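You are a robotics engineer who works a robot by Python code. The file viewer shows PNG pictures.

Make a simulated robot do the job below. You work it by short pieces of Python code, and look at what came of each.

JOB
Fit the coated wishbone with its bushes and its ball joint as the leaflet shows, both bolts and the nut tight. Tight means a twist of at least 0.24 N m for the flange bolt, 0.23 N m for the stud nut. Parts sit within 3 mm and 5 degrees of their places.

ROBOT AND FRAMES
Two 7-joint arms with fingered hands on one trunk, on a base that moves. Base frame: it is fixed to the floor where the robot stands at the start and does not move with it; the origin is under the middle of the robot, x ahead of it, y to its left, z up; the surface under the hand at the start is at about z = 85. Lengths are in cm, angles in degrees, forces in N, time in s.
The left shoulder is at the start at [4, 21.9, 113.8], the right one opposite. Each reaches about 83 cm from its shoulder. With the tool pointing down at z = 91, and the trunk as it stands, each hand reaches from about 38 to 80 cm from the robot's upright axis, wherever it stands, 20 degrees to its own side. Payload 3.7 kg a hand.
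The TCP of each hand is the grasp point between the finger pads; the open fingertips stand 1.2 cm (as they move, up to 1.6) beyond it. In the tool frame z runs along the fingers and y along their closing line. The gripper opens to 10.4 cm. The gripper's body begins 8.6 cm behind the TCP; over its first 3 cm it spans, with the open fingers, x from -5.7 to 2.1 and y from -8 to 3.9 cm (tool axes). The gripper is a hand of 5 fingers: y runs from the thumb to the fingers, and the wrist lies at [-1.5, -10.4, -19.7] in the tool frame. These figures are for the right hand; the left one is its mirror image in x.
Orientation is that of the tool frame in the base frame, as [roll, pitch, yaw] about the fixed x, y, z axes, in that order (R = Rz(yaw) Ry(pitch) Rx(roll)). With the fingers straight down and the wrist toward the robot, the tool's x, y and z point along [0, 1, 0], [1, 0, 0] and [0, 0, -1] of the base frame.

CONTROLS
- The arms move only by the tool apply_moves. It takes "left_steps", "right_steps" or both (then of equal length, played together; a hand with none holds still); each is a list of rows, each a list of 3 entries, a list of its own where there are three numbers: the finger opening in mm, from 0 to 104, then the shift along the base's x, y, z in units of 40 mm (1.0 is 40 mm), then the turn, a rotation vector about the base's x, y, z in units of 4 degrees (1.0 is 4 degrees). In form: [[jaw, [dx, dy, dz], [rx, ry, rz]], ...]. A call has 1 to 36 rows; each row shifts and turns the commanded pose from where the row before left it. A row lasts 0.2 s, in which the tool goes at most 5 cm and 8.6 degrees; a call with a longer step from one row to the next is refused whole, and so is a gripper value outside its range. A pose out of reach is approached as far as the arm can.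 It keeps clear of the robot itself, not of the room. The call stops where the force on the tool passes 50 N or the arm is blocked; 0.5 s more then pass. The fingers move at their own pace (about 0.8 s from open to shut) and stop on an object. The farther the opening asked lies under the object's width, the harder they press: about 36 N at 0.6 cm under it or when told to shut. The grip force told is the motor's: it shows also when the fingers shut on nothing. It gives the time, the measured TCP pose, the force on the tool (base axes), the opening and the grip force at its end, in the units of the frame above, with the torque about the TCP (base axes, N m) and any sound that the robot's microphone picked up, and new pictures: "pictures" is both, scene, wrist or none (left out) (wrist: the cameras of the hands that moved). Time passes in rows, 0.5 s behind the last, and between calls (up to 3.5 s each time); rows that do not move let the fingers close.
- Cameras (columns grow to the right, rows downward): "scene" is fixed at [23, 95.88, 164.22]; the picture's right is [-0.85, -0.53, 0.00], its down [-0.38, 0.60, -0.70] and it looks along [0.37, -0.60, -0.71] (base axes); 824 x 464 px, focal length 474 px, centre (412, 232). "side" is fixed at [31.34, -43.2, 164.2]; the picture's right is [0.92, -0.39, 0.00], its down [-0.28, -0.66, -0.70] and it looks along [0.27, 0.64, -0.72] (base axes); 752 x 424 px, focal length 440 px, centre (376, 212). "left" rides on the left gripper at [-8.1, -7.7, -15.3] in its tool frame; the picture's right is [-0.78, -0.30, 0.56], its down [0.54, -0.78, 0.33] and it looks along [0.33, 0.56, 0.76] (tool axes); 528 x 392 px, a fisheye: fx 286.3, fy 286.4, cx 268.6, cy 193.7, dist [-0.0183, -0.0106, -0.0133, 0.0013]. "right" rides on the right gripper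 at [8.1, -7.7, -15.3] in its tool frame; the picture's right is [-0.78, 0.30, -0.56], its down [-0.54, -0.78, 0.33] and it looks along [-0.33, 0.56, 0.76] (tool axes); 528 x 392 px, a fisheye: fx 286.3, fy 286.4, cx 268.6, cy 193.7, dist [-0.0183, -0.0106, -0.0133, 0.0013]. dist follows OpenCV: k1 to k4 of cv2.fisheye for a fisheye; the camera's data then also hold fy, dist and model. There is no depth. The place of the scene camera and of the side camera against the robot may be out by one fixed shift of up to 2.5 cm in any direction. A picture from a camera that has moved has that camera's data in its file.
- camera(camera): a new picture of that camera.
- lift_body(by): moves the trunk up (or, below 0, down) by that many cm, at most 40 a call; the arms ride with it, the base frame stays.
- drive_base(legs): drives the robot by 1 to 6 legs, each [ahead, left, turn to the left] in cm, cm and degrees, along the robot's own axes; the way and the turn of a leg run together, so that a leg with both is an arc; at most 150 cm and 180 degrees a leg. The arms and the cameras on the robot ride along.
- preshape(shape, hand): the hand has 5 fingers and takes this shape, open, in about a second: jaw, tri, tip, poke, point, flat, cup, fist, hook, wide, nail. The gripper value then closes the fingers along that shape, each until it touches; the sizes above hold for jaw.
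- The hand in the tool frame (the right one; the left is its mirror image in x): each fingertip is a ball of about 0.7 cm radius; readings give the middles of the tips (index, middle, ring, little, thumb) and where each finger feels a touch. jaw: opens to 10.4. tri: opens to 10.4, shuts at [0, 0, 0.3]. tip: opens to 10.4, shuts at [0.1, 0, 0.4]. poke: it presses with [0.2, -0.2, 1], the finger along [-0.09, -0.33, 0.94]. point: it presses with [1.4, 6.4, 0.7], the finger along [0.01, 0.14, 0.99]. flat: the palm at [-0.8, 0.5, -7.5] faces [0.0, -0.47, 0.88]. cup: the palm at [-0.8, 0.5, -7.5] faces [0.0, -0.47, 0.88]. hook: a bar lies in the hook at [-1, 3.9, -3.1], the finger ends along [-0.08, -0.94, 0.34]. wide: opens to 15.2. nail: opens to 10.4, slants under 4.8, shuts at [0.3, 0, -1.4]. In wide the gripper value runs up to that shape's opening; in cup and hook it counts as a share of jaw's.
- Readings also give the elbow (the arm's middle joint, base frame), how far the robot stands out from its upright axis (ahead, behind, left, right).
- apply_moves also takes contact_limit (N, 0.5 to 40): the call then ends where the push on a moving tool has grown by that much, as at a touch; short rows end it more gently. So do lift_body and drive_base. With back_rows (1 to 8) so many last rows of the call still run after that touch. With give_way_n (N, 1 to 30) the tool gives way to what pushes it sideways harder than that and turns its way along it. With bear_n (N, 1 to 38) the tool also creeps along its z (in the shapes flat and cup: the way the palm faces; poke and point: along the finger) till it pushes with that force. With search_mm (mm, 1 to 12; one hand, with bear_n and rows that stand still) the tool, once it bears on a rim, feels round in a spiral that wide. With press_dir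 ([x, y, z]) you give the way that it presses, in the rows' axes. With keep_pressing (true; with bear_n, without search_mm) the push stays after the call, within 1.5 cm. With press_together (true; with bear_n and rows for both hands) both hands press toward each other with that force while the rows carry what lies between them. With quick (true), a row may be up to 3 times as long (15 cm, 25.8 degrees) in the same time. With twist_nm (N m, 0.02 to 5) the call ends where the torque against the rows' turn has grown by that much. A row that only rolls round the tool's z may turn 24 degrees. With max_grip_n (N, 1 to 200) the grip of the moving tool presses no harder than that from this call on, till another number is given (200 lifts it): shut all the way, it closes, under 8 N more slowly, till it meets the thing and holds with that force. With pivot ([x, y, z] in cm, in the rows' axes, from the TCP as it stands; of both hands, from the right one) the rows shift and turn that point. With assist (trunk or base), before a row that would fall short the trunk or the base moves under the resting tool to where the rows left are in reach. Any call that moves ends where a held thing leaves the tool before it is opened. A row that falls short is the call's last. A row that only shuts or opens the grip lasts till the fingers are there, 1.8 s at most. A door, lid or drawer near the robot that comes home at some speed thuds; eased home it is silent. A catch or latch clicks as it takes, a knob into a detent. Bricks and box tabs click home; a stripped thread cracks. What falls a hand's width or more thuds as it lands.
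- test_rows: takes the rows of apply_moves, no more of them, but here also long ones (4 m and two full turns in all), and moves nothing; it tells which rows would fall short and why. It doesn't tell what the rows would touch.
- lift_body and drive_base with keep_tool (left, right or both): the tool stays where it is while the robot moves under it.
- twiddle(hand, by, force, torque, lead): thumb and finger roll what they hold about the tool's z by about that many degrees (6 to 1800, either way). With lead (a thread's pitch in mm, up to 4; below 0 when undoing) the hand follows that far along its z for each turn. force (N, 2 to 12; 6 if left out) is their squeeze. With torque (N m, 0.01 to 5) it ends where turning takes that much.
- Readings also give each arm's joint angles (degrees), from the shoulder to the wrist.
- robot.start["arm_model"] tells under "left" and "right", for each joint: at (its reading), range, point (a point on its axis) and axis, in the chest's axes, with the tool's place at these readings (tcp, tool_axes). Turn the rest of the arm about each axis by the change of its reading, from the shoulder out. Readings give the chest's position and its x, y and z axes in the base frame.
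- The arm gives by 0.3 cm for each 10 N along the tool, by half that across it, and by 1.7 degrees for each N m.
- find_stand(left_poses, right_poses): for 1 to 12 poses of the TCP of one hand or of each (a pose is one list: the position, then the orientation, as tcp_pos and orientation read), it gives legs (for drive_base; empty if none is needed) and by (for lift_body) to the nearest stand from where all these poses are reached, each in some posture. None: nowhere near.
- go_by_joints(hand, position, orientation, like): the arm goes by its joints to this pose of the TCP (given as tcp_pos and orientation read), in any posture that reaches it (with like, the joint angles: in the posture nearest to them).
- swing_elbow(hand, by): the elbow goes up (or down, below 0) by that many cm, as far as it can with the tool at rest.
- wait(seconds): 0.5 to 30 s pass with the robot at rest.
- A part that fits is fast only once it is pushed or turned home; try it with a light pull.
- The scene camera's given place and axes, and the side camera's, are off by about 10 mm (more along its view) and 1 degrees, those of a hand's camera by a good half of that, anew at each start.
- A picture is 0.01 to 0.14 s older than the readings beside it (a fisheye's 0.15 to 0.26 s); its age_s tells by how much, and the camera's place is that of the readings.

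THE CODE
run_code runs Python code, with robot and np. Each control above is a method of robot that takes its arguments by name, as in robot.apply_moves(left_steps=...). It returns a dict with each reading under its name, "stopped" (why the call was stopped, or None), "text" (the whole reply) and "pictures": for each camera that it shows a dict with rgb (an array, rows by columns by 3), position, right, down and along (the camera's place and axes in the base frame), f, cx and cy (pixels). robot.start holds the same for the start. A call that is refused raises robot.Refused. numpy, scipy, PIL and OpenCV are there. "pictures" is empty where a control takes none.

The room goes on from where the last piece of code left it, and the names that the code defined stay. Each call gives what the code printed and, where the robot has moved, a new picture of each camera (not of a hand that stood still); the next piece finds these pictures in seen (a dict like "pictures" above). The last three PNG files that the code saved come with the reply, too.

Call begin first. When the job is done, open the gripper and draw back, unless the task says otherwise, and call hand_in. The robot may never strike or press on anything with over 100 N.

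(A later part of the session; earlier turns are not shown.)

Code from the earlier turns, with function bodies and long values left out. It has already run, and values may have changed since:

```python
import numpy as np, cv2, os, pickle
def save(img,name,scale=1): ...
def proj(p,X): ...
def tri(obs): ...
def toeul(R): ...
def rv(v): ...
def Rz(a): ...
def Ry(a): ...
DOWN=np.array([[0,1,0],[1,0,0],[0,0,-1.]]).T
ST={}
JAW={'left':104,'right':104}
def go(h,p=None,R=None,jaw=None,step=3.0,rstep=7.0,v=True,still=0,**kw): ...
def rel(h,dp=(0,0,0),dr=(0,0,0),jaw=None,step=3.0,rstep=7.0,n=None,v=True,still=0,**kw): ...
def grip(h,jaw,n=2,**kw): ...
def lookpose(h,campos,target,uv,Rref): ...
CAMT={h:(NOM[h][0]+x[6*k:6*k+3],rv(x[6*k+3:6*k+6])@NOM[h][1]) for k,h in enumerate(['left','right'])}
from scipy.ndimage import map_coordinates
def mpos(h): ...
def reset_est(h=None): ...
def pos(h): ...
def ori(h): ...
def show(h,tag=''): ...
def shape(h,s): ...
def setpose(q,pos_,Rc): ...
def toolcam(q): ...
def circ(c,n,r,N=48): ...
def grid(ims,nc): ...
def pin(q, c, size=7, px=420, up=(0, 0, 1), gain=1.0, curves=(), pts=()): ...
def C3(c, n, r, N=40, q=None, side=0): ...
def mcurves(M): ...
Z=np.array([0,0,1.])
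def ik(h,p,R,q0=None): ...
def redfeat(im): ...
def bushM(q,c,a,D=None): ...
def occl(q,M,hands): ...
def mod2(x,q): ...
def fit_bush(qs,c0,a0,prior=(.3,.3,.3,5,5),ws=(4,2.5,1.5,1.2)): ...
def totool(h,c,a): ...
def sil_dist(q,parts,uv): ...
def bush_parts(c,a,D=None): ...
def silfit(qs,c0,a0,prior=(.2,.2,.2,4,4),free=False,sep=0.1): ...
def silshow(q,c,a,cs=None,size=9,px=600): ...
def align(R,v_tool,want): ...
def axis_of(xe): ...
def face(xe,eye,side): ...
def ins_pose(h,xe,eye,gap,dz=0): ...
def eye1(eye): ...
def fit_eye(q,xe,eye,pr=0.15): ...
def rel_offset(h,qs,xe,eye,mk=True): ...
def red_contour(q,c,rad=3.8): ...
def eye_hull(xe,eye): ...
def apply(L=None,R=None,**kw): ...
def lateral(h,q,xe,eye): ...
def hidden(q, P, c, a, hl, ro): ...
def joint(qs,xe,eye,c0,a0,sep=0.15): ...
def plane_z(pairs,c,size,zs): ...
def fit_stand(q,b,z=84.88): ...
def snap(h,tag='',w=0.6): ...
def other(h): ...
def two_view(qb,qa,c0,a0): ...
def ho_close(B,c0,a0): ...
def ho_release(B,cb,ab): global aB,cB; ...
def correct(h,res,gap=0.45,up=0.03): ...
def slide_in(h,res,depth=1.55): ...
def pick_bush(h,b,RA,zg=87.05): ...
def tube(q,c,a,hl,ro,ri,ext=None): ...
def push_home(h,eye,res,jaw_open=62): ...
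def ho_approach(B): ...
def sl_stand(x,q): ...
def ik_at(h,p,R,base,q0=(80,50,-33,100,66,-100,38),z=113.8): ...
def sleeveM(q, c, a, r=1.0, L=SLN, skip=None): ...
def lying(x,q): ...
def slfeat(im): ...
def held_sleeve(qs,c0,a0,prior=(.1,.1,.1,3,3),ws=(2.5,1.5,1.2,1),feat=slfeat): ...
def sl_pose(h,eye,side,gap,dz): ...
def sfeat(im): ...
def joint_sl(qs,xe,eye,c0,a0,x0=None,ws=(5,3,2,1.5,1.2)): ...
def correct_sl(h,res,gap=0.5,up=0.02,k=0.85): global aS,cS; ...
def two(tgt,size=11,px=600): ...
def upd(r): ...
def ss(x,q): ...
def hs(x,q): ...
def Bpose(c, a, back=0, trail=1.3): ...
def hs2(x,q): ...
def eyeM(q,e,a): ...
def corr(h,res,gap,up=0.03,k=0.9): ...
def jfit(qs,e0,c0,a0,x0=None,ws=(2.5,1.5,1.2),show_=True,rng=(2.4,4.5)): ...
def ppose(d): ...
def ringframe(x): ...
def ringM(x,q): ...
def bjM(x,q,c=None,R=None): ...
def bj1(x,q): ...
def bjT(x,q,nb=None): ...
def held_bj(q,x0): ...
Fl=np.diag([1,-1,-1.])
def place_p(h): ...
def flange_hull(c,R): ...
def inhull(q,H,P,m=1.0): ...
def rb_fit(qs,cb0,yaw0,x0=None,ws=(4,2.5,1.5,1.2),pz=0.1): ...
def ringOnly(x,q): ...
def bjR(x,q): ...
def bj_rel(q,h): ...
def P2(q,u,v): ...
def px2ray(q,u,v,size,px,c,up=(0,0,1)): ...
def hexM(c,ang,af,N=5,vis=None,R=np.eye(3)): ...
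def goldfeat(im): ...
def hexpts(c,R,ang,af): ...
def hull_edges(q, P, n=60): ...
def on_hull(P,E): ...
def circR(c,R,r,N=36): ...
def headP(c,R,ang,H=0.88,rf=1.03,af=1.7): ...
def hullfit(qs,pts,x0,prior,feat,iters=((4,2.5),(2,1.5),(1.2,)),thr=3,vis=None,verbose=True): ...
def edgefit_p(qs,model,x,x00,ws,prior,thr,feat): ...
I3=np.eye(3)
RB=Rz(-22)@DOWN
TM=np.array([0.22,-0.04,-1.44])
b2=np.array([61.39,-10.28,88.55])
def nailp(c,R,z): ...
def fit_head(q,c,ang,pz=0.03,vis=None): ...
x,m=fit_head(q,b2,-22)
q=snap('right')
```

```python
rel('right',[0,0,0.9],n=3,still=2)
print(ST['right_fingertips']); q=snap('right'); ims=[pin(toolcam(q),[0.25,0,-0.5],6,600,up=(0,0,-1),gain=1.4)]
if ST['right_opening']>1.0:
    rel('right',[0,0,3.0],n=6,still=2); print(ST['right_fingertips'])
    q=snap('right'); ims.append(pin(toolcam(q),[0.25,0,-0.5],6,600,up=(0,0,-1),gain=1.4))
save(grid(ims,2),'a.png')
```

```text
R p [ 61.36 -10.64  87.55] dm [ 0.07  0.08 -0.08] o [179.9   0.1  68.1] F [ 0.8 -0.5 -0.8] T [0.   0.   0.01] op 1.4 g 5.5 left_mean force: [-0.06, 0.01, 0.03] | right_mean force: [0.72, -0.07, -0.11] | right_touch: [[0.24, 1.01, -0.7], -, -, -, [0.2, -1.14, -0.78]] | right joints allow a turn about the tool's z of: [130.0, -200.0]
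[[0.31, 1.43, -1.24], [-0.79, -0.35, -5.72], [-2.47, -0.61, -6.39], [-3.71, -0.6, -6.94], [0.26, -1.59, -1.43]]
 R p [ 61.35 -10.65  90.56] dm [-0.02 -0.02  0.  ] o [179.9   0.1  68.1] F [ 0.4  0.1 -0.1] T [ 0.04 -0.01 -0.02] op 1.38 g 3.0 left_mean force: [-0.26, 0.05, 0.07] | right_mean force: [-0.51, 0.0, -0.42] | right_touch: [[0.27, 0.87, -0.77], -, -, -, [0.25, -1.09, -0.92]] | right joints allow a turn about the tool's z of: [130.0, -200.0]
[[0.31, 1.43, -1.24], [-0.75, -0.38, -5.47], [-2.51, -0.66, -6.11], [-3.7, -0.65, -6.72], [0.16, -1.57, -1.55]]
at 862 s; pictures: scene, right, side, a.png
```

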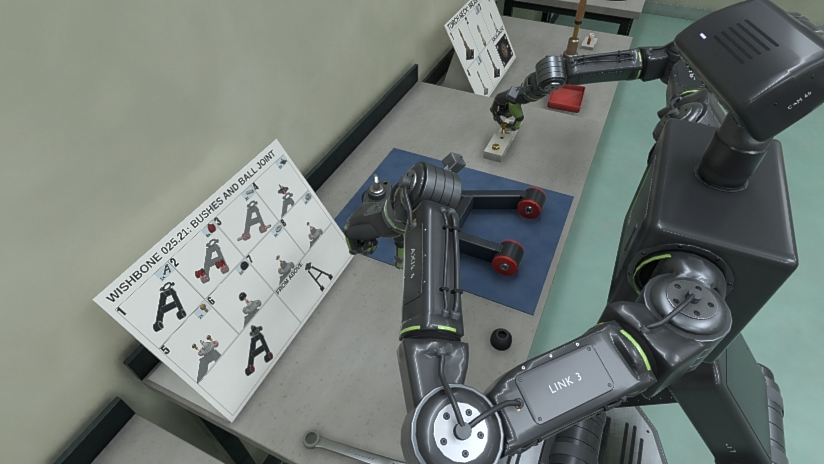

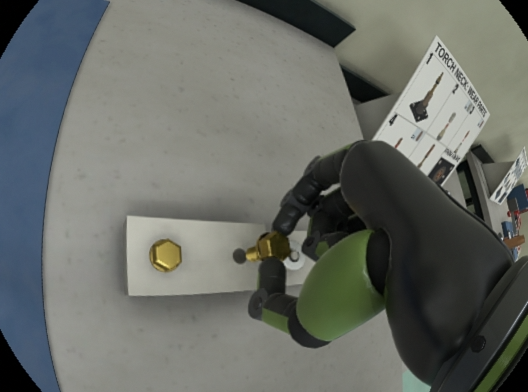

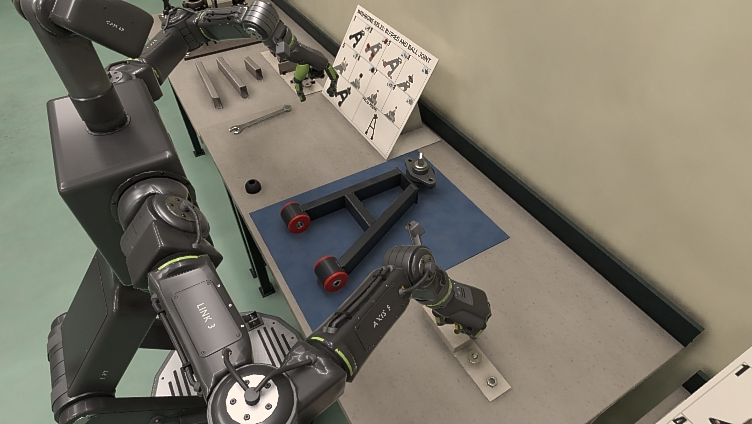

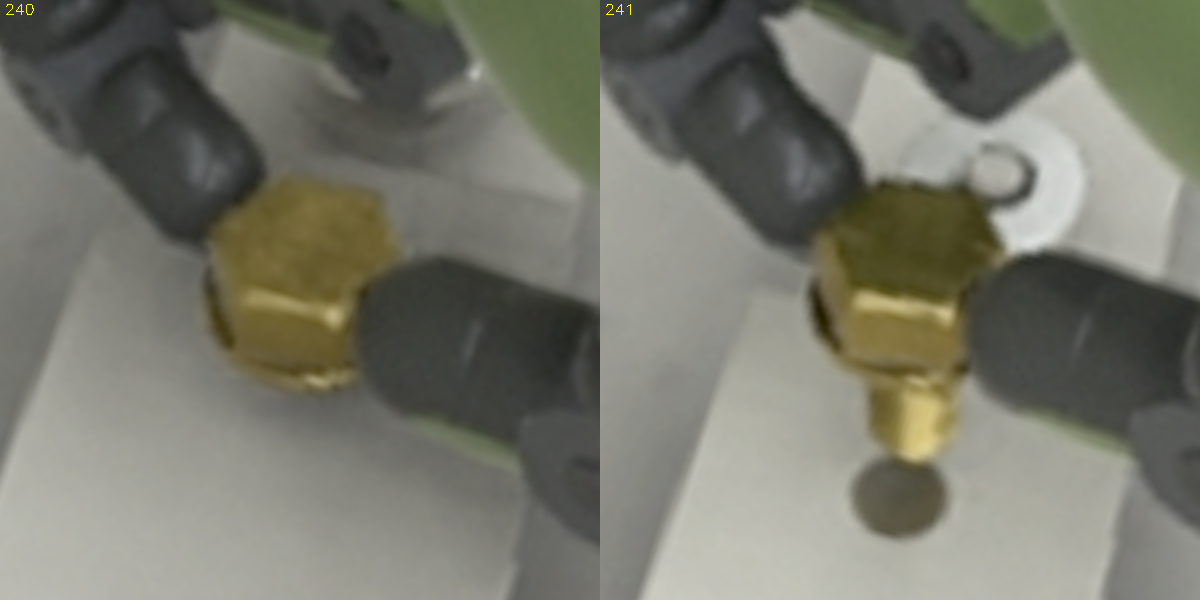

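```python
HR_=np.array([75.25,26.8,91.2]); HL_=np.array([74.07,35.73,91.2])
RI=Rz(12)@DOWN
rel('right',[0,0,6],step=1.5,v=False)
go('right',[72,16,98],Rz(5)@DOWN,step=2,rstep=4)
go('right',HR_+[0,0,4.2]-RI@[0.22,0,0],RI,step=1.5,rstep=4,still=2)
print(ST['right_fingertips'])
for cp,uv in (([52,30,96.5],(420,170)),([54,28,97],(400,150)),([52,26,97],(380,150))):
    pO,RO=lookpose('left',cp,HR_+[0,0,1],uv,Ry(-60)@DOWN)
    print(pO,toeul(RO),ik('left',pO,RO),{nm:(pO+RO@np.array(v)).round(1).tolist() for nm,v in dict(wrist=[1.5,-10.4,-19.7],little=[5.8,2,-4],th=[0,-2,0],th2=[-1,-7,-8]).items()})
print(ST['right_elbow'])
```

```text
R p [72.06 16.05 98.03] dm [0.25 0.2  0.12] o [180.   -0.1  94.9] F [ 0.8 -0.7  0.1] T [-0.03  0.01  0.  ] op 1.36 g 2.6 right_touch: [[0.25, 0.88, -0.72], -, -, -, [0.16, -1.16, -0.9]] | right joints allow a turn about the tool's z of: [130.0, -120.0]
 R p [75.28 26.61 95.42] dm [-0.09  0.14  0.07] o [-180.    0.  102.] F [ 0.   0.  -0.1] T [-0.06  0.    0.  ] op 1.36 g 3.6 left_mean force: [0.12, 0.02, -0.13] | right_mean force: [0.0, -0.13, -0.44] | right_touch: [[0.23, 0.97, -0.66], -, -, -, [0.21, -1.16, -0.84]] | right joints allow a turn about the tool's z of: [90.0, -90.0]
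[[0.31, 1.43, -1.24], [-0.82, -0.31, -5.35], [-2.51, -0.66, -6.11], [-3.7, -0.65, -6.72], [0.37, -1.59, -1.5]]
[68.8  38.15 94.96] [123.38  -0.74  91.27] (array([ 69.6,  22.9, -99.8, 105.3, -28.8, -80.8, 101.5]), 0.0) {'wrist': [46.6, 39.1, 97.1], 'little': [66.4, 43.9, 98.9], 'th': [67.7, 38.1, 93.3], 'th2': [58.3, 36.9, 93.5]}
[69.97 37.11 93.41] [130.98  -2.06  94.3 ] (array([ 71.1,  18.4, -98.1, 101.1, -17.9, -82. ,  97.4]), 0.0) {'wrist': [48.2, 36.8, 98.5], 'little': [67.8, 42.6, 97.8], 'th': [68.7, 37.1, 91.9], 'th2': [59.4, 35.3, 93.3]}
[67.59 35.59 92.99] [132.19  -1.53  96.14] (array([  71.8,   15.4, -100.4,  103.6,  -15.8,  -89.4,   98.5]), 0.0) {'wrist': [46.0, 34.6, 98.6], 'little': [65.4, 41.1, 97.3], 'th': [66.2, 35.5, 91.5], 'th2': [57.1, 33.5, 93.2]}
[48.29, 0.99, 105.69]
at 870 s; pictures: scene, right, side
```

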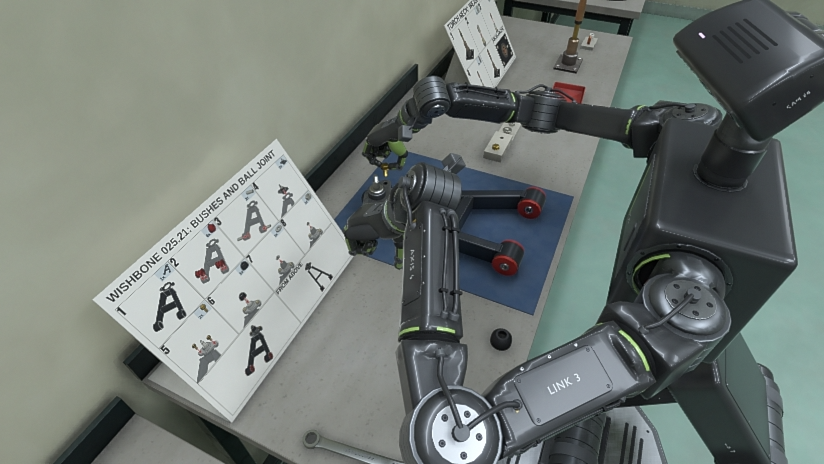

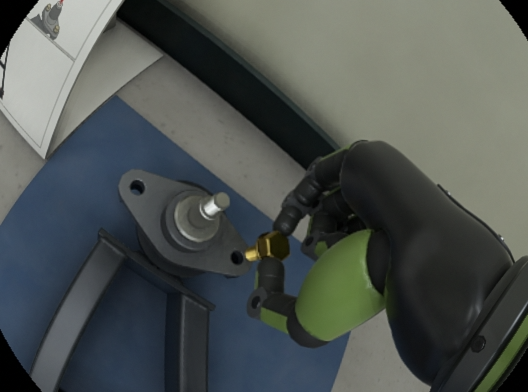

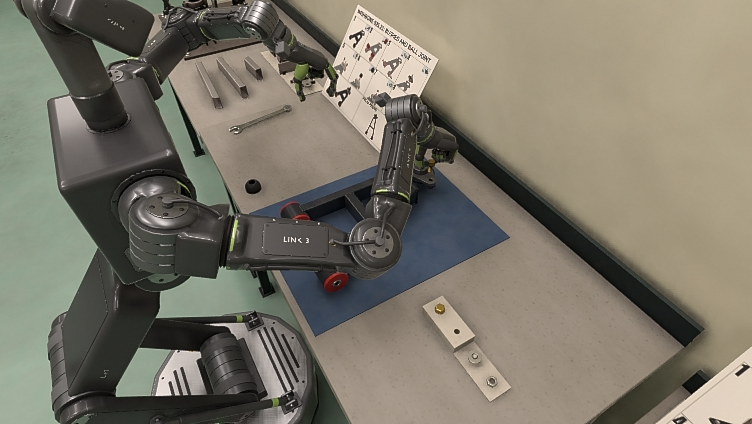

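```python
shape('left','nail'); grip('left',0,n=2,max_grip_n=3,v=False)
pO,RO=lookpose('left',[51,31,98],HR_+[0,0,1],(425,180),Ry(-60)@DOWN); print(pO,toeul(RO))
go('left',[58,46,106],RO)
go('left',pO+[-3,2,4],RO,step=2)
go('left',pO,RO,step=1.2,contact_limit=4); print(ST['left_elbow'],ST['left_joint angles'])
ql=snap('left'); qr=snap('right')
save(grid([pin(q,HR_+[0,0,2.5],9,700,gain=1.3) for q in (qr,ql)],2),'a.png')
```

```text
left nail 9.85 [[-0.1, 5.84, 0.18], [0.93, -0.42, -4.19], [2.52, -0.66, -5.64], [3.57, -0.74, -6.28], [0.06, -5.93, 0.14]] None
[68.06 38.54 96.2 ] [124.15  -0.5   89.21]
 L p [ 57.94  45.92 106.  ] dm [-0.07 -0.08  0.  ] o [124.   -0.6  89.2] F [-0.2 -0.2  0.6] T [ 0.04  0.03 -0.01] op 0.03 g 2.7 right_touch: [[0.15, 0.91, -0.75], -, -, -, [0.26, -1.07, -0.93]] | left joints allow a turn about the tool's z of: [100.0, -80.0]
 L p [ 65.08  40.52 100.24] dm [ 0.04 -0.03  0.06] o [124.1  -0.5  89.1] F [-0.6  0.2  0.1] T [0.01 0.04 0.03] op 0.03 g 2.9 right_touch: [[0.19, 0.89, -0.76], -, -, -, [0.22, -1.08, -0.94]] | left joints allow a turn about the tool's z of: [120.0, -90.0]
 L p [68.01 38.51 96.16] dm [-0.12 -0.08 -0.13] o [124.1  -0.5  89.3] F [ 0.1  0.  -0.5] T [-0.02 -0.02  0.02] op 0.03 g 2.6 right_touch: [[0.17, 0.88, -0.72], -, -, -, [0.21, -1.06, -0.86]] | left joints allow a turn about the tool's z of: [120.0, -110.0]
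[37.72, 68.14, 101.87] [64.8, 26.3, -92.1, 110.3, -30.0, -77.5, 94.6]
at 882 s; pictures: scene, left, side, a.png
```

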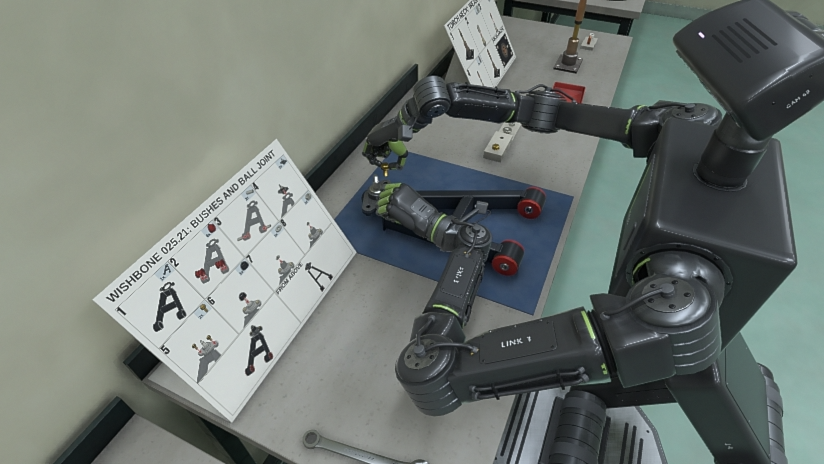

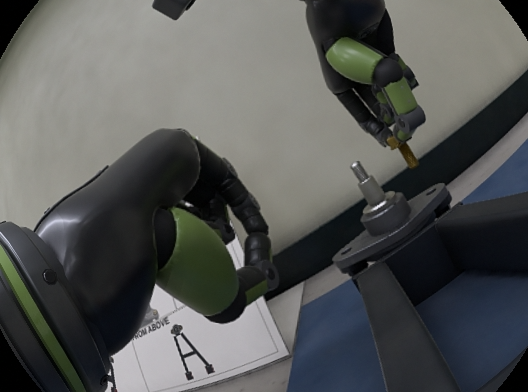

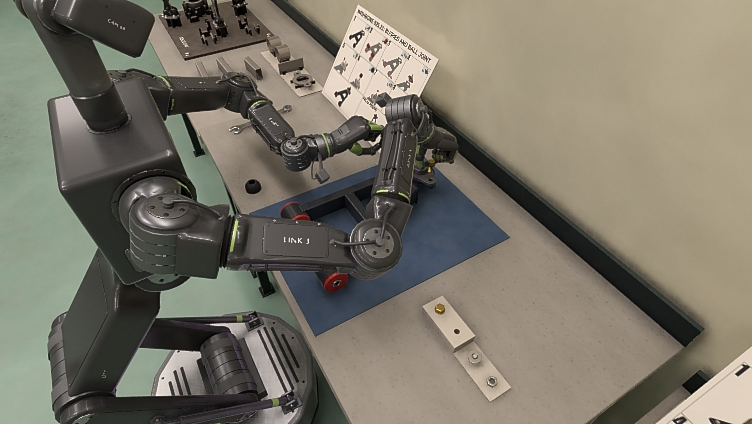

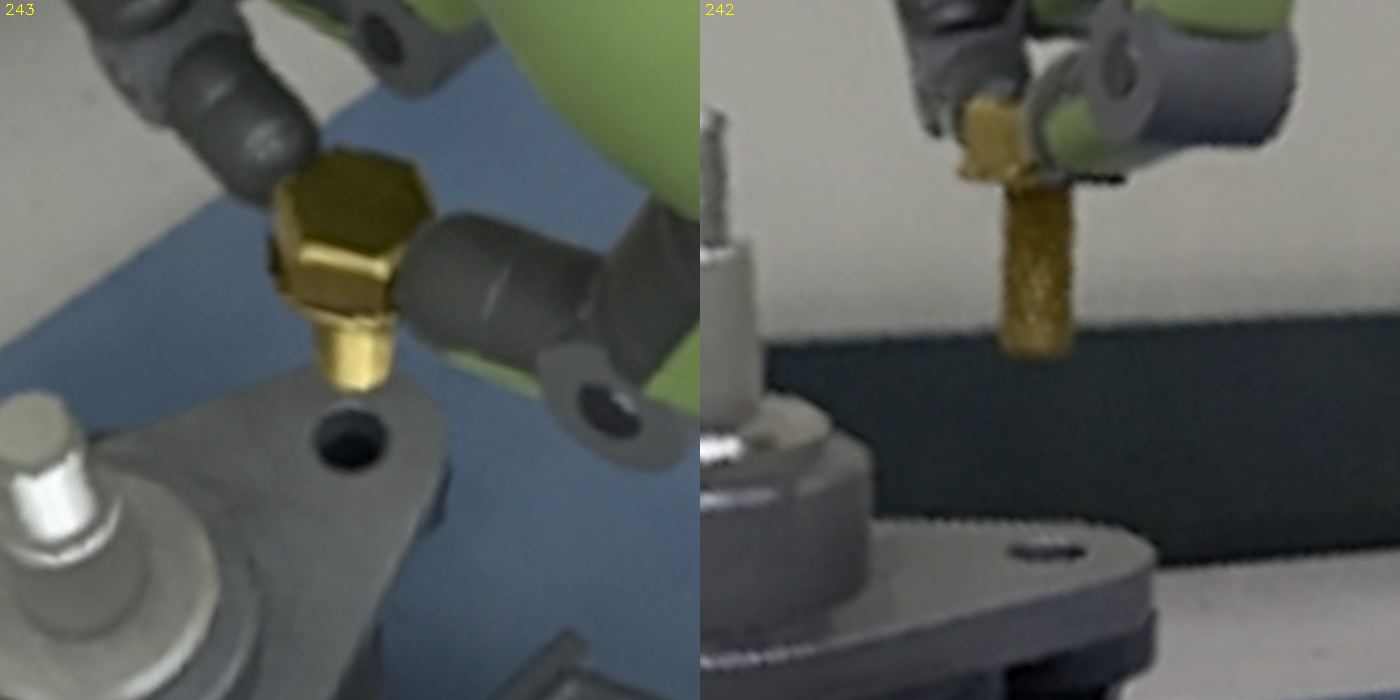

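```python
def tiltR(tx,ty): return rv([tx,ty,0])
def bolt_fit(qs,h,hole0,c0,ang0,x0=None,show_=True,tip_hidden=False):
    # qs[0]: own camera, qs[1]: observer. c0: collar-bottom centre guess. x: hole(3) viewshift(3) c(3) tilt(2) ang
    x00=np.zeros(12); x=x00.copy() if x0 is None else x0.copy()
    def parts(x,q):
        o=x[3:6] if q is qs[1] else np.zeros(3)
        return hole0+x[:3]+o, c0+x[6:9]+o, tiltR(x[9],x[10])
    def HP(x,q):
        hc,c,R=parts(x,q); return headP(c+0.95*R[:,2],R,ang0+x[11],0.95,1.01,1.6)
    def SP(x,q):
        hc,c,R=parts(x,q); n=R[:,2]; return np.vstack([circR(c,R,0.48),circR(c-2.12*n,R,0.48),circR(c-2.2*n,R,0.41)])
    tp=qs[0]['tcp']+qs[0]['tips']@qs[0]['R'].T
    for ws in ((5,3),(2,1.5),(1.2,)):
        EH={q['i']:hull_edges(q,HP(x,q)) for q in qs}; ES={q['i']:hull_edges(q,SP(x,q),70) for q in qs}; V={}
        for q in qs:
            o=x[3:6] if q is qs[1] else np.zeros(3)
            TH=np.vstack([circ(tp[4]+o,tp[4]-q['position'],0.85),circ(tp[4]+o-1.5*qs[0]['R'][:,1],tp[4]-q['position'],0.9)])
            Ph=on_hull(HP(x,q),EH[q['i']])[0]; Ps=on_hull(SP(x,q),ES[q['i']])[0]; hc,c,R=parts(x,q)
            vh=~inhull(q,TH,Ph)&~inhull(q,SP(x,q),Ph)
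            vs=~inhull(q,TH,Ps)&~inhull(q,HP(x,q),Ps)&(Ps[:,2]>hc[2]+0.03)
            Pc=C3(hc,Z,0.57,28)[0]; vc=~inhull(q,SP(x,q),Pc)&~inhull(q,HP(x,q),Pc)&~inhull(q,TH,Pc)
            V[q['i']]=(vh,vs,vc)
        def m(x,q):
            vh,vs,vc=V[q['i']]; a=on_hull(HP(x,q),EH[q['i']]); b=on_hull(SP(x,q),ES[q['i']]); c=C3(parts(x,q)[0],Z,0.57,28)
            return [(a[0],a[1],vh),(b[0],b[1],vs),(c[0],c[1],vc)]
        feat=lambda im: np.dstack([im.astype(np.float32).mean(2),1.0*(im[...,:2].astype(np.float32).mean(2)-im[...,2])])
        x=edgefit_p(qs,m,x,x00,ws,np.r_[.2,.2,.05,.2,.2,.2,.1,.1,.1,3,3,6],2,feat)
    hc,c,R=parts(x,qs[0]); tip=c-2.2*R[:,2]
    print('x',x,'\n tip-hole',tip-hc,'collar-hole',c-hc,'tilt',x[9:11],'collar in tool',qs[0]['R'].T@(c-qs[0]['tcp']))
    if show_: save(grid([pin(q,(c+hc)/2,7,650,gain=1.3,curves=mcurves(m(x,q))) for q in qs],2),'a.png')
    return dict(x=x,tip=tip,hole=hc,c=c,R=R)
CT=np.array([0.22,-0.08,-0.72])
bf=bolt_fit([qr,ql],'right',HR_-[0,0,0.1],pos('right')+ori('right')@CT,12)
```

```text
x [ 0.15 -0.09  0.02  0.89  0.01 -0.15 -0.03  0.02 -0.16  0.75  1.37 -5.66] 
 tip-hole [-0.33  0.15  2.65] collar-hole [-0.28  0.12  4.85] tilt [0.75 1.37] collar in tool [ 0.25 -0.11 -0.56]
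at 882 s; pictures: a.png
```

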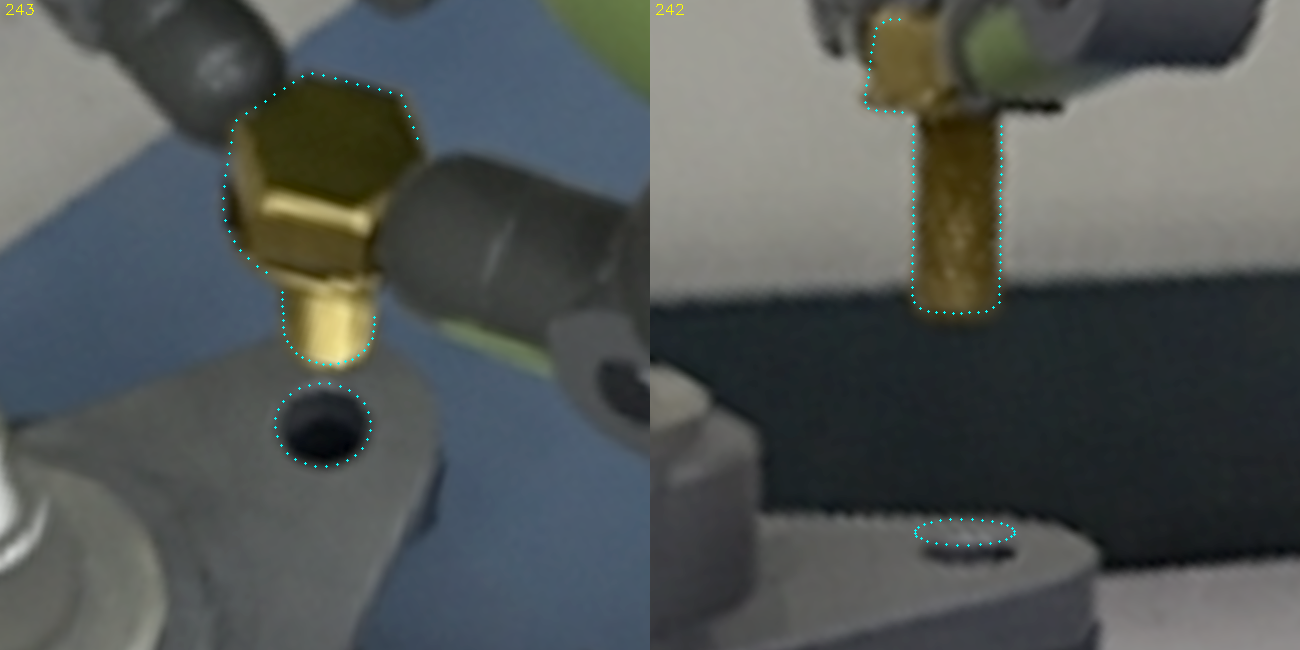

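```python
rel('right',[0.25,-0.15,-2.25],n=5,still=1,contact_limit=2)
ql=snap('left'); qr=snap('right')
cc=bf['hole']+[0,0,0.8]
save(grid([pin(q,cc,5,700,gain=1.3) for q in (qr,ql)],2),'a.png')
```

```text
R p [75.52 26.47 93.15] dm [-0.03  0.05 -0.06] o [-180.    0.  102.] F [ 0.4 -0.2  0.8] T [-0.01  0.   -0.02] op 1.36 g 3.2 right_touch: [[0.22, 0.89, -0.74], -, -, -, [0.24, -1.09, -0.9]] | right joints allow a turn about the tool's z of: [90.0, -90.0]
at 885 s; pictures: scene, right, side, a.png
```

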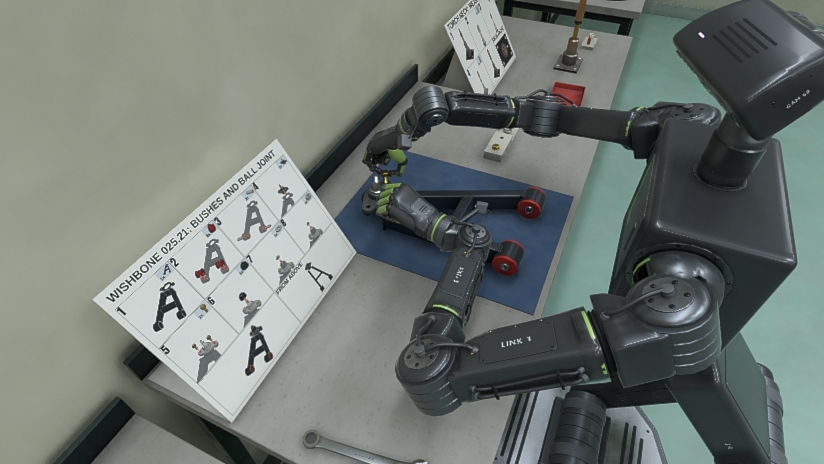

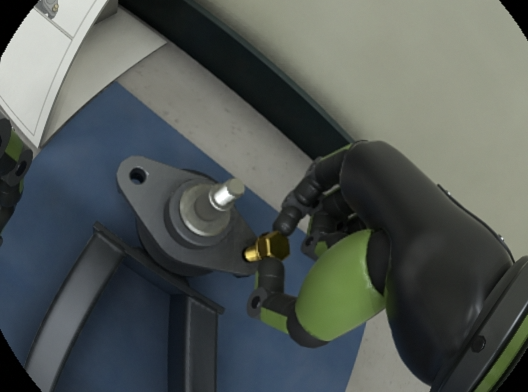

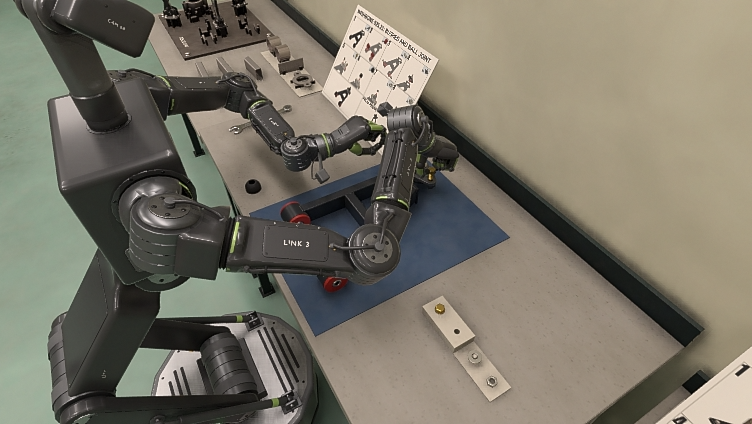

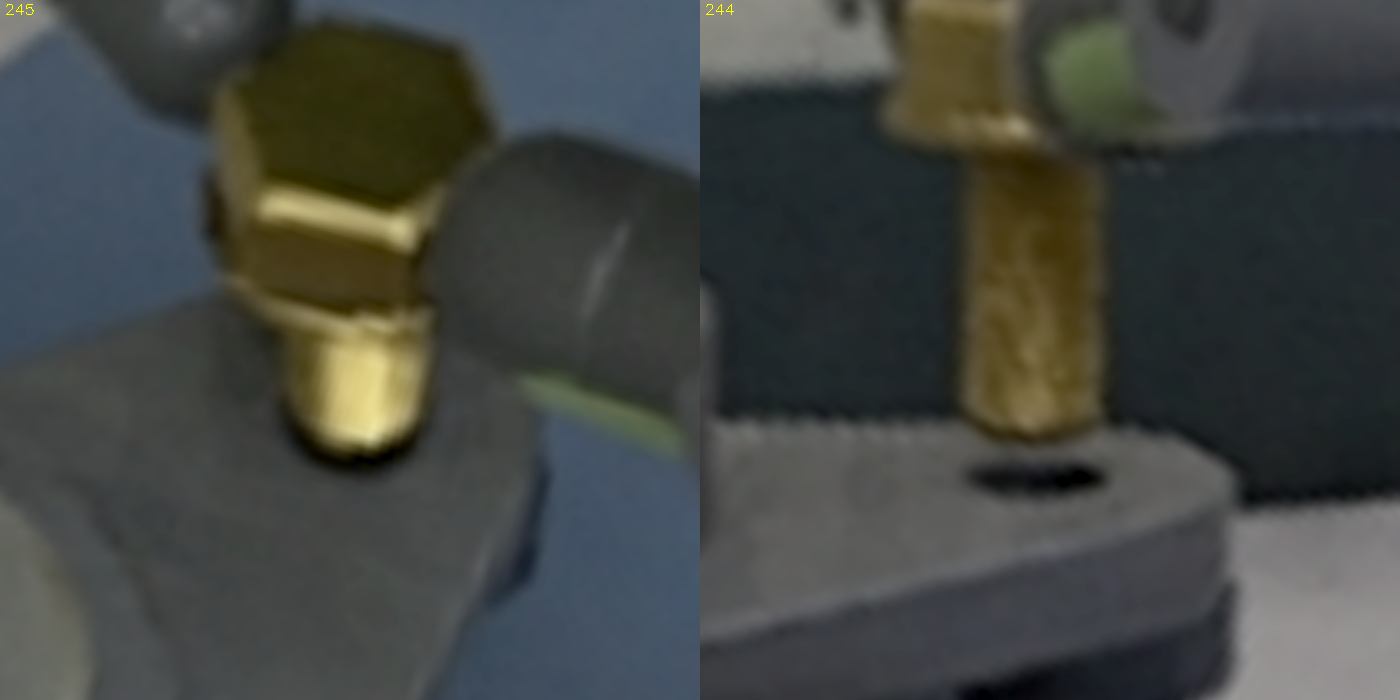

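```python
z0=pos('right')[2]
r=rel('right',[0,0,-1.7],n=14,contact_limit=1.8,still=1)
print('sunk',z0-mpos('right')[2])
ql=snap('left'); qr=snap('right')
save(grid([pin(q,cc,6,700,gain=1.3) for q in (qr,ql)],2),'a.png')
```

```text
R p [75.52 26.47 91.49] dm [-0.19  0.11  0.  ] o [-180.    0.  102.] F [-0.1 -0.5  0.2] T [-0.02 -0.03  0.01] op 1.14 g 4.8 right_touch: [[0.19, 0.82, -1.05], -, -, -, [0.09, -0.97, -1.3]] | right joints allow a turn about the tool's z of: [90.0, -90.0] | stopped in row 15 (right hand): the force on the tool changed by as much as was asked; the commanded pose now lies on the row's line, as far along as the tool got
sunk 1.6625000000000227
at 891 s; pictures: scene, right, side, a.png
```

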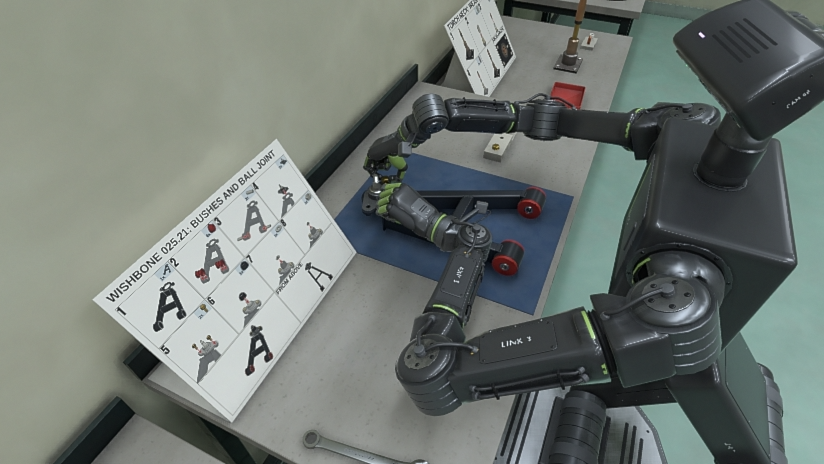

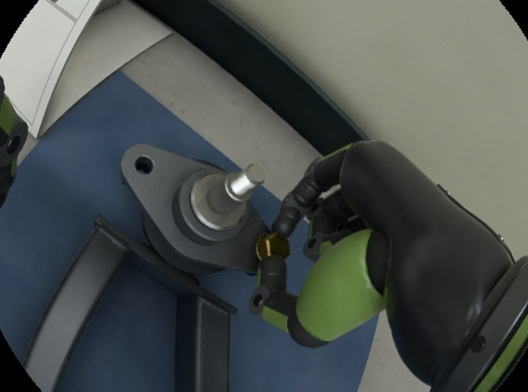

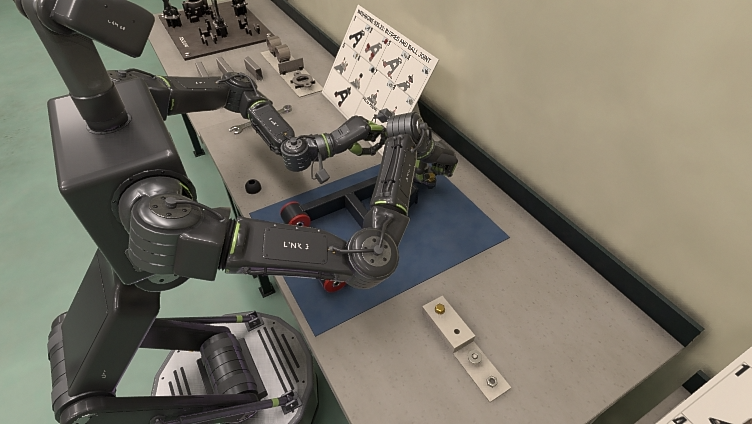

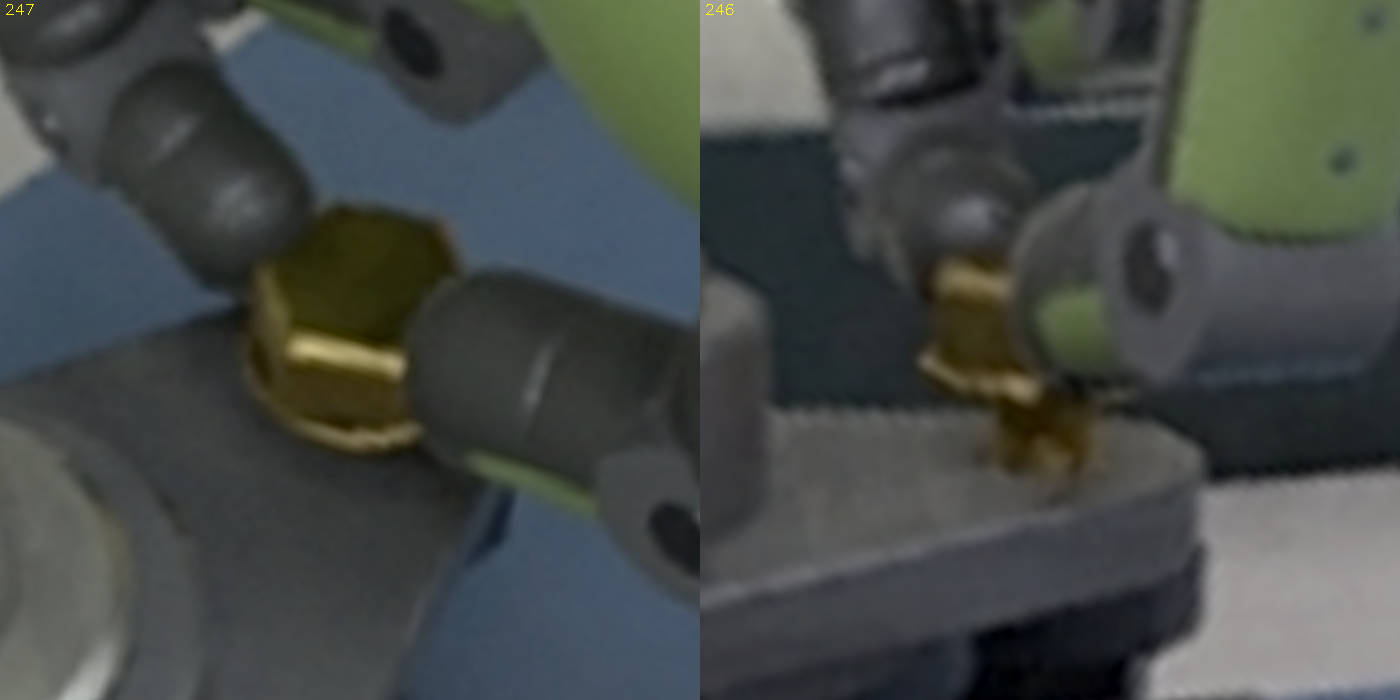

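```python
grip('right',26,n=3)
ql=snap('left'); qr=snap('right'); print(ST['right_fingertips'])
save(grid([pin(q,cc,6,700,gain=1.3) for q in (qr,ql)],2),'a.png')
```

```text
R p [75.52 26.47 91.49] dm [-0.2   0.14 -0.04] o [-180.    0.  102.] F [-0.5 -0.1  0.2] T [ 0.   -0.01 -0.01] op 2.65 g 0.0 left_mean force: [-0.11, -0.06, 0.15] | right_mean force: [0.2, -0.13, 0.29] | right joints allow a turn about the tool's z of: [90.0, -90.0]
[[0.2, 2.0, -1.43], [-1.0, -0.34, -4.66], [-2.49, -0.71, -5.58], [-3.73, -0.74, -6.23], [0.2, -2.09, -1.53]]
at 894 s; pictures: scene, right, side, a.png
```

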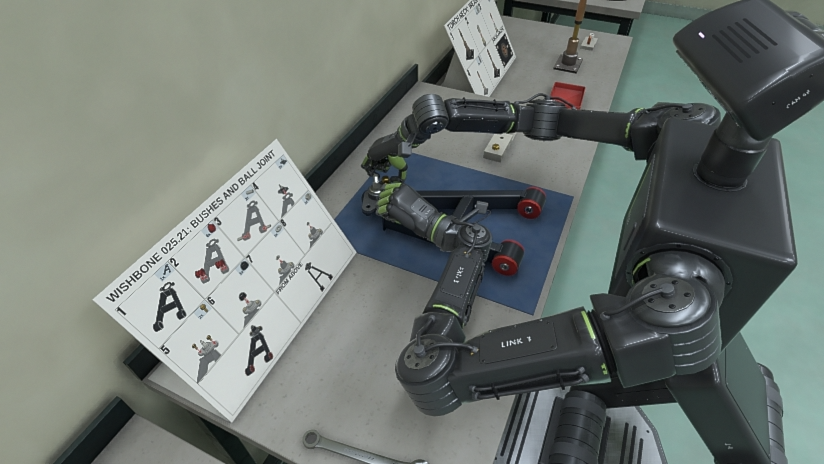

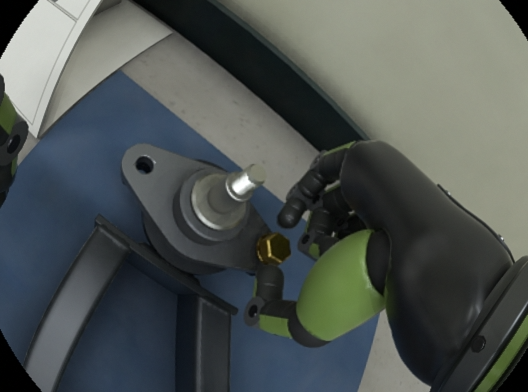

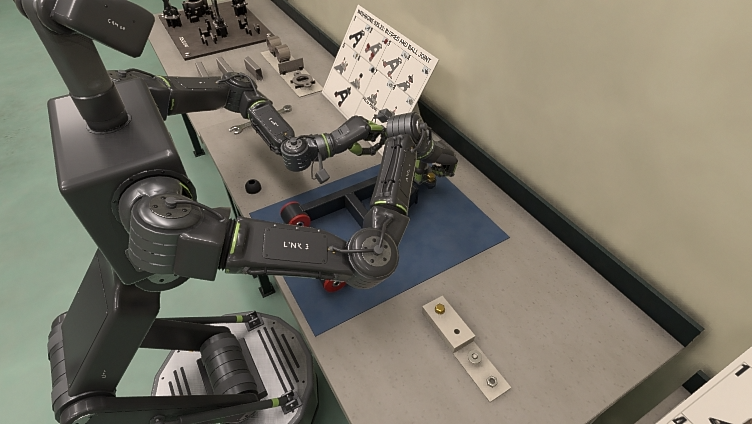

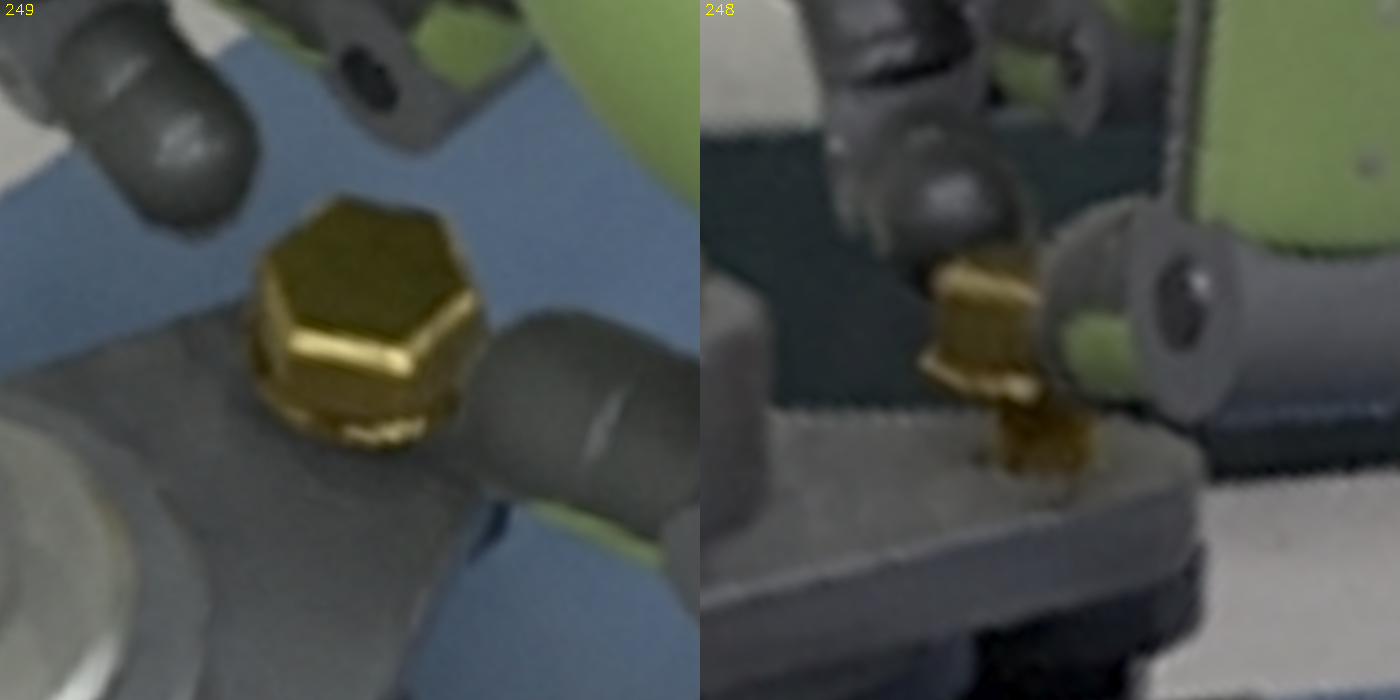

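```python
def head_in_tool(h,q,ztop_tool,ang0=0,pz=0.03,sh=True):
    # own-camera fit of the hex head in the flipped tool frame
    qf=setpose(q,Fl@CAMT[h][0],Fl@CAMT[h][1]); tp=q['tips']@Fl.T
    TH=np.vstack([circ(tp[4],tp[4]-qf['position'],0.85),circ(tp[4]+[0,1.5,0],tp[4]-qf['position'],0.9)])
    best=None
    c0=np.array([tp[[0,4],0].mean(),0.06,-ztop_tool])
    for a in (0,20,40):
        x,m=hullfit([qf],lambda x,q:headP(x[:3],I3,x[3],0.95,1.0,1.6),np.r_[c0,a],(.3,.3,pz,20),goldfeat,vis=lambda q,P,x:~inhull(q,TH,P),verbose=False)
        P,T,v=m(x,qf)[0]; uv=proj(qf,P[v]); t=proj(qf,P[v]+0.01*T[v])-uv; t/=np.linalg.norm(t,axis=1)[:,None]; n=np.stack([t[:,1],-t[:,0]],1); G=goldfeat(q['rgb'])
        f=lambda w: map_coordinates(G,[w[:,1],w[:,0]],order=1)
        sc=np.abs(f(uv+0.8*n)-f(uv-0.8*n)).mean()
        if best is None or sc>best[0]: best=(sc,x,m)
    sc,x,m=best
    ang=(x[3]-90+30)%60-30    # flats' normal against the closing line, ccw from above
    im=pin(qf,x[:3]-[0,0,.4],5,500,gain=1.3,curves=mcurves(m(x,qf)))
    print('head top in tool',Fl@x[:3],'flat angle',round(ang,1)); return Fl@x[:3],ang,im
ht,ang,im=head_in_tool('right',qr,-1.3); save(im,'a.png')
tw=tri([(ql,px2ray(ql,1040-700,372,6,700,cc)),(qr,px2ray(qr,370,275,6,700,cc))]); print(tw)
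```

```text
head top in tool [ 0.41 -0.4  -1.86] flat angle -0.9
(array([76.04, 26.37, 91.7 ]), [3.8, 5.4])
at 894 s; pictures: a.png
```

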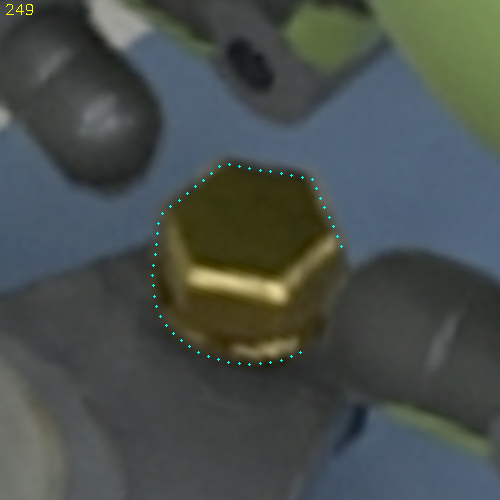

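```python
R_=ori('right')
rel('right',-0.1*R_[:,0]-0.02*R_[:,1]+[0,0,-0.25],n=2,jaw=23)
def tw(h,by,**kw):
    r=upd(robot.twiddle(hand=h,by=by,**kw)); reset_est(h); JAW[h]=round(ST[h+'_opening']*10); show(h); return r
t0=ST['time_s']
r=tw('right',180,force=6,lead=1.5)
print(ST['time_s']-t0,ST['right_fingertips'])
ql=snap('left'); qr=snap('right')
save(grid([pin(q,cc,6,700,gain=1.3) for q in (qr,ql)],2),'a.png')
```

```text
R p [75.51 26.4  91.23] dm [-0.04  0.11 -0.05] o [-180.     0.   101.9] F [-0.5  0.   0.4] T [ 0.03  0.02 -0.01] op 2.29 g 0.0 right joints allow a turn about the tool's z of: [90.0, -90.0]
 R p [75.46 26.48 91.13] dm [0. 0. 0.] o [-179.9    0.   101.9] F [ 0.2 -0.2 -0.1] T [-0.02 -0.02 -0.02] op 2.04 g 0.0 left_mean force: [-0.05, -0.16, 0.03] | right_mean force: [0.05, -0.19, 0.32] | fingers rolled: 179.0 | strokes: 6
14.700000000000045 [[0.92, 1.82, -1.28], [-0.92, -0.34, -4.86], [-2.52, -0.59, -5.71], [-3.74, -0.68, -6.48], [-0.36, -1.8, -1.5]]
at 911 s; pictures: scene, side, a.png
```

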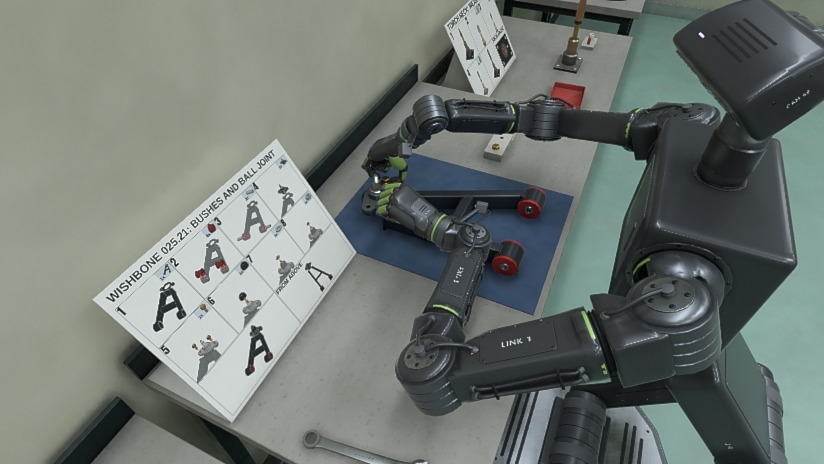

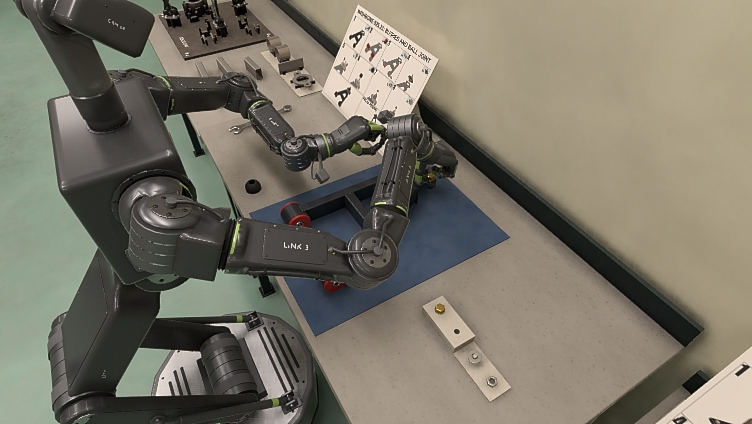

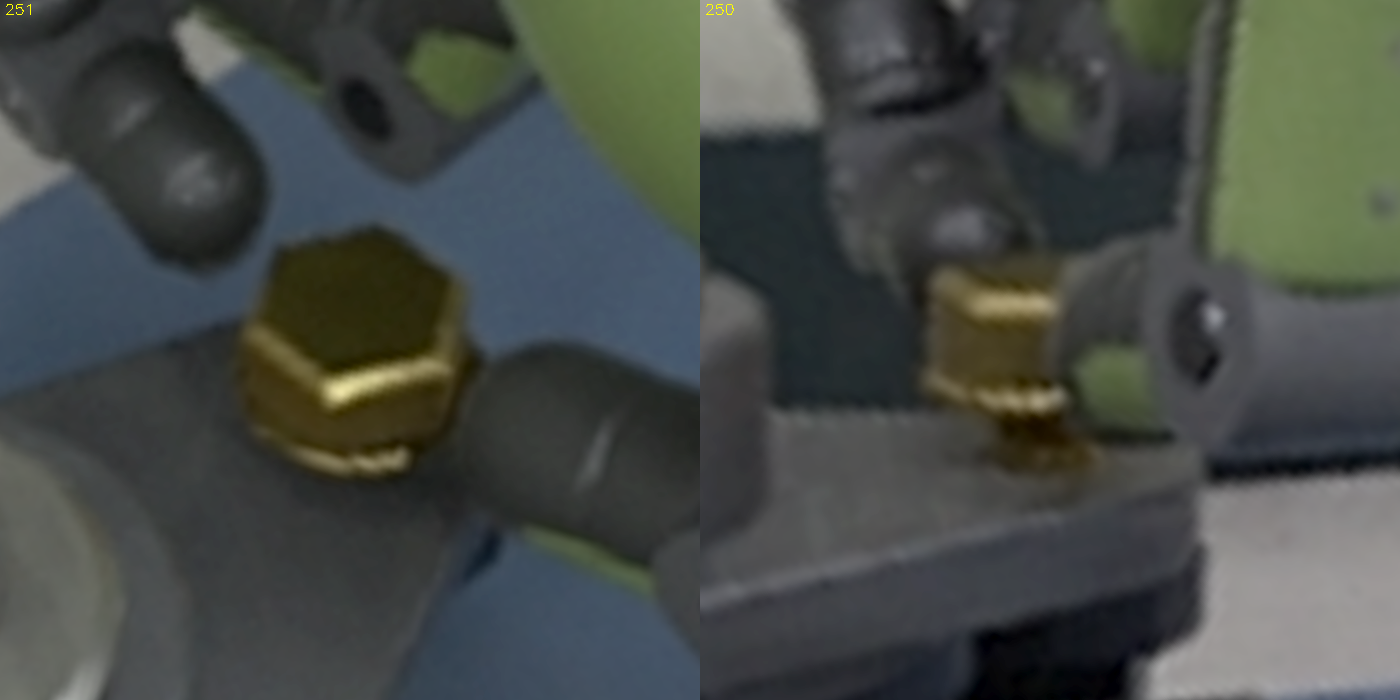

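```python
t0=ST['time_s']
r=tw('right',720,force=6,lead=1.5,torque=0.08)
print(ST['time_s']-t0,ST['right_fingertips'])
ql=snap('left'); qr=snap('right')
save(grid([pin(q,cc,6,700,gain=1.3) for q in (qr,ql)],2),'a.png')
```

```text
R p [75.53 26.38 90.93] dm [0. 0. 0.] o [-179.9    0.   101.9] F [-0.4 -0.2  0. ] T [-0.02  0.   -0.02] op 2.26 g 0.0 left_mean force: [0.01, -0.06, 0.02] | right_mean force: [0.69, -0.27, 0.23] | fingers rolled: 717.0 | strokes: 20
42.10000000000002 [[0.8, 1.86, -1.25], [-0.84, -0.33, -4.91], [-2.52, -0.69, -5.6], [-3.58, -0.72, -6.39], [-0.22, -1.89, -1.51]]
at 954 s; pictures: scene, side, a.png
```

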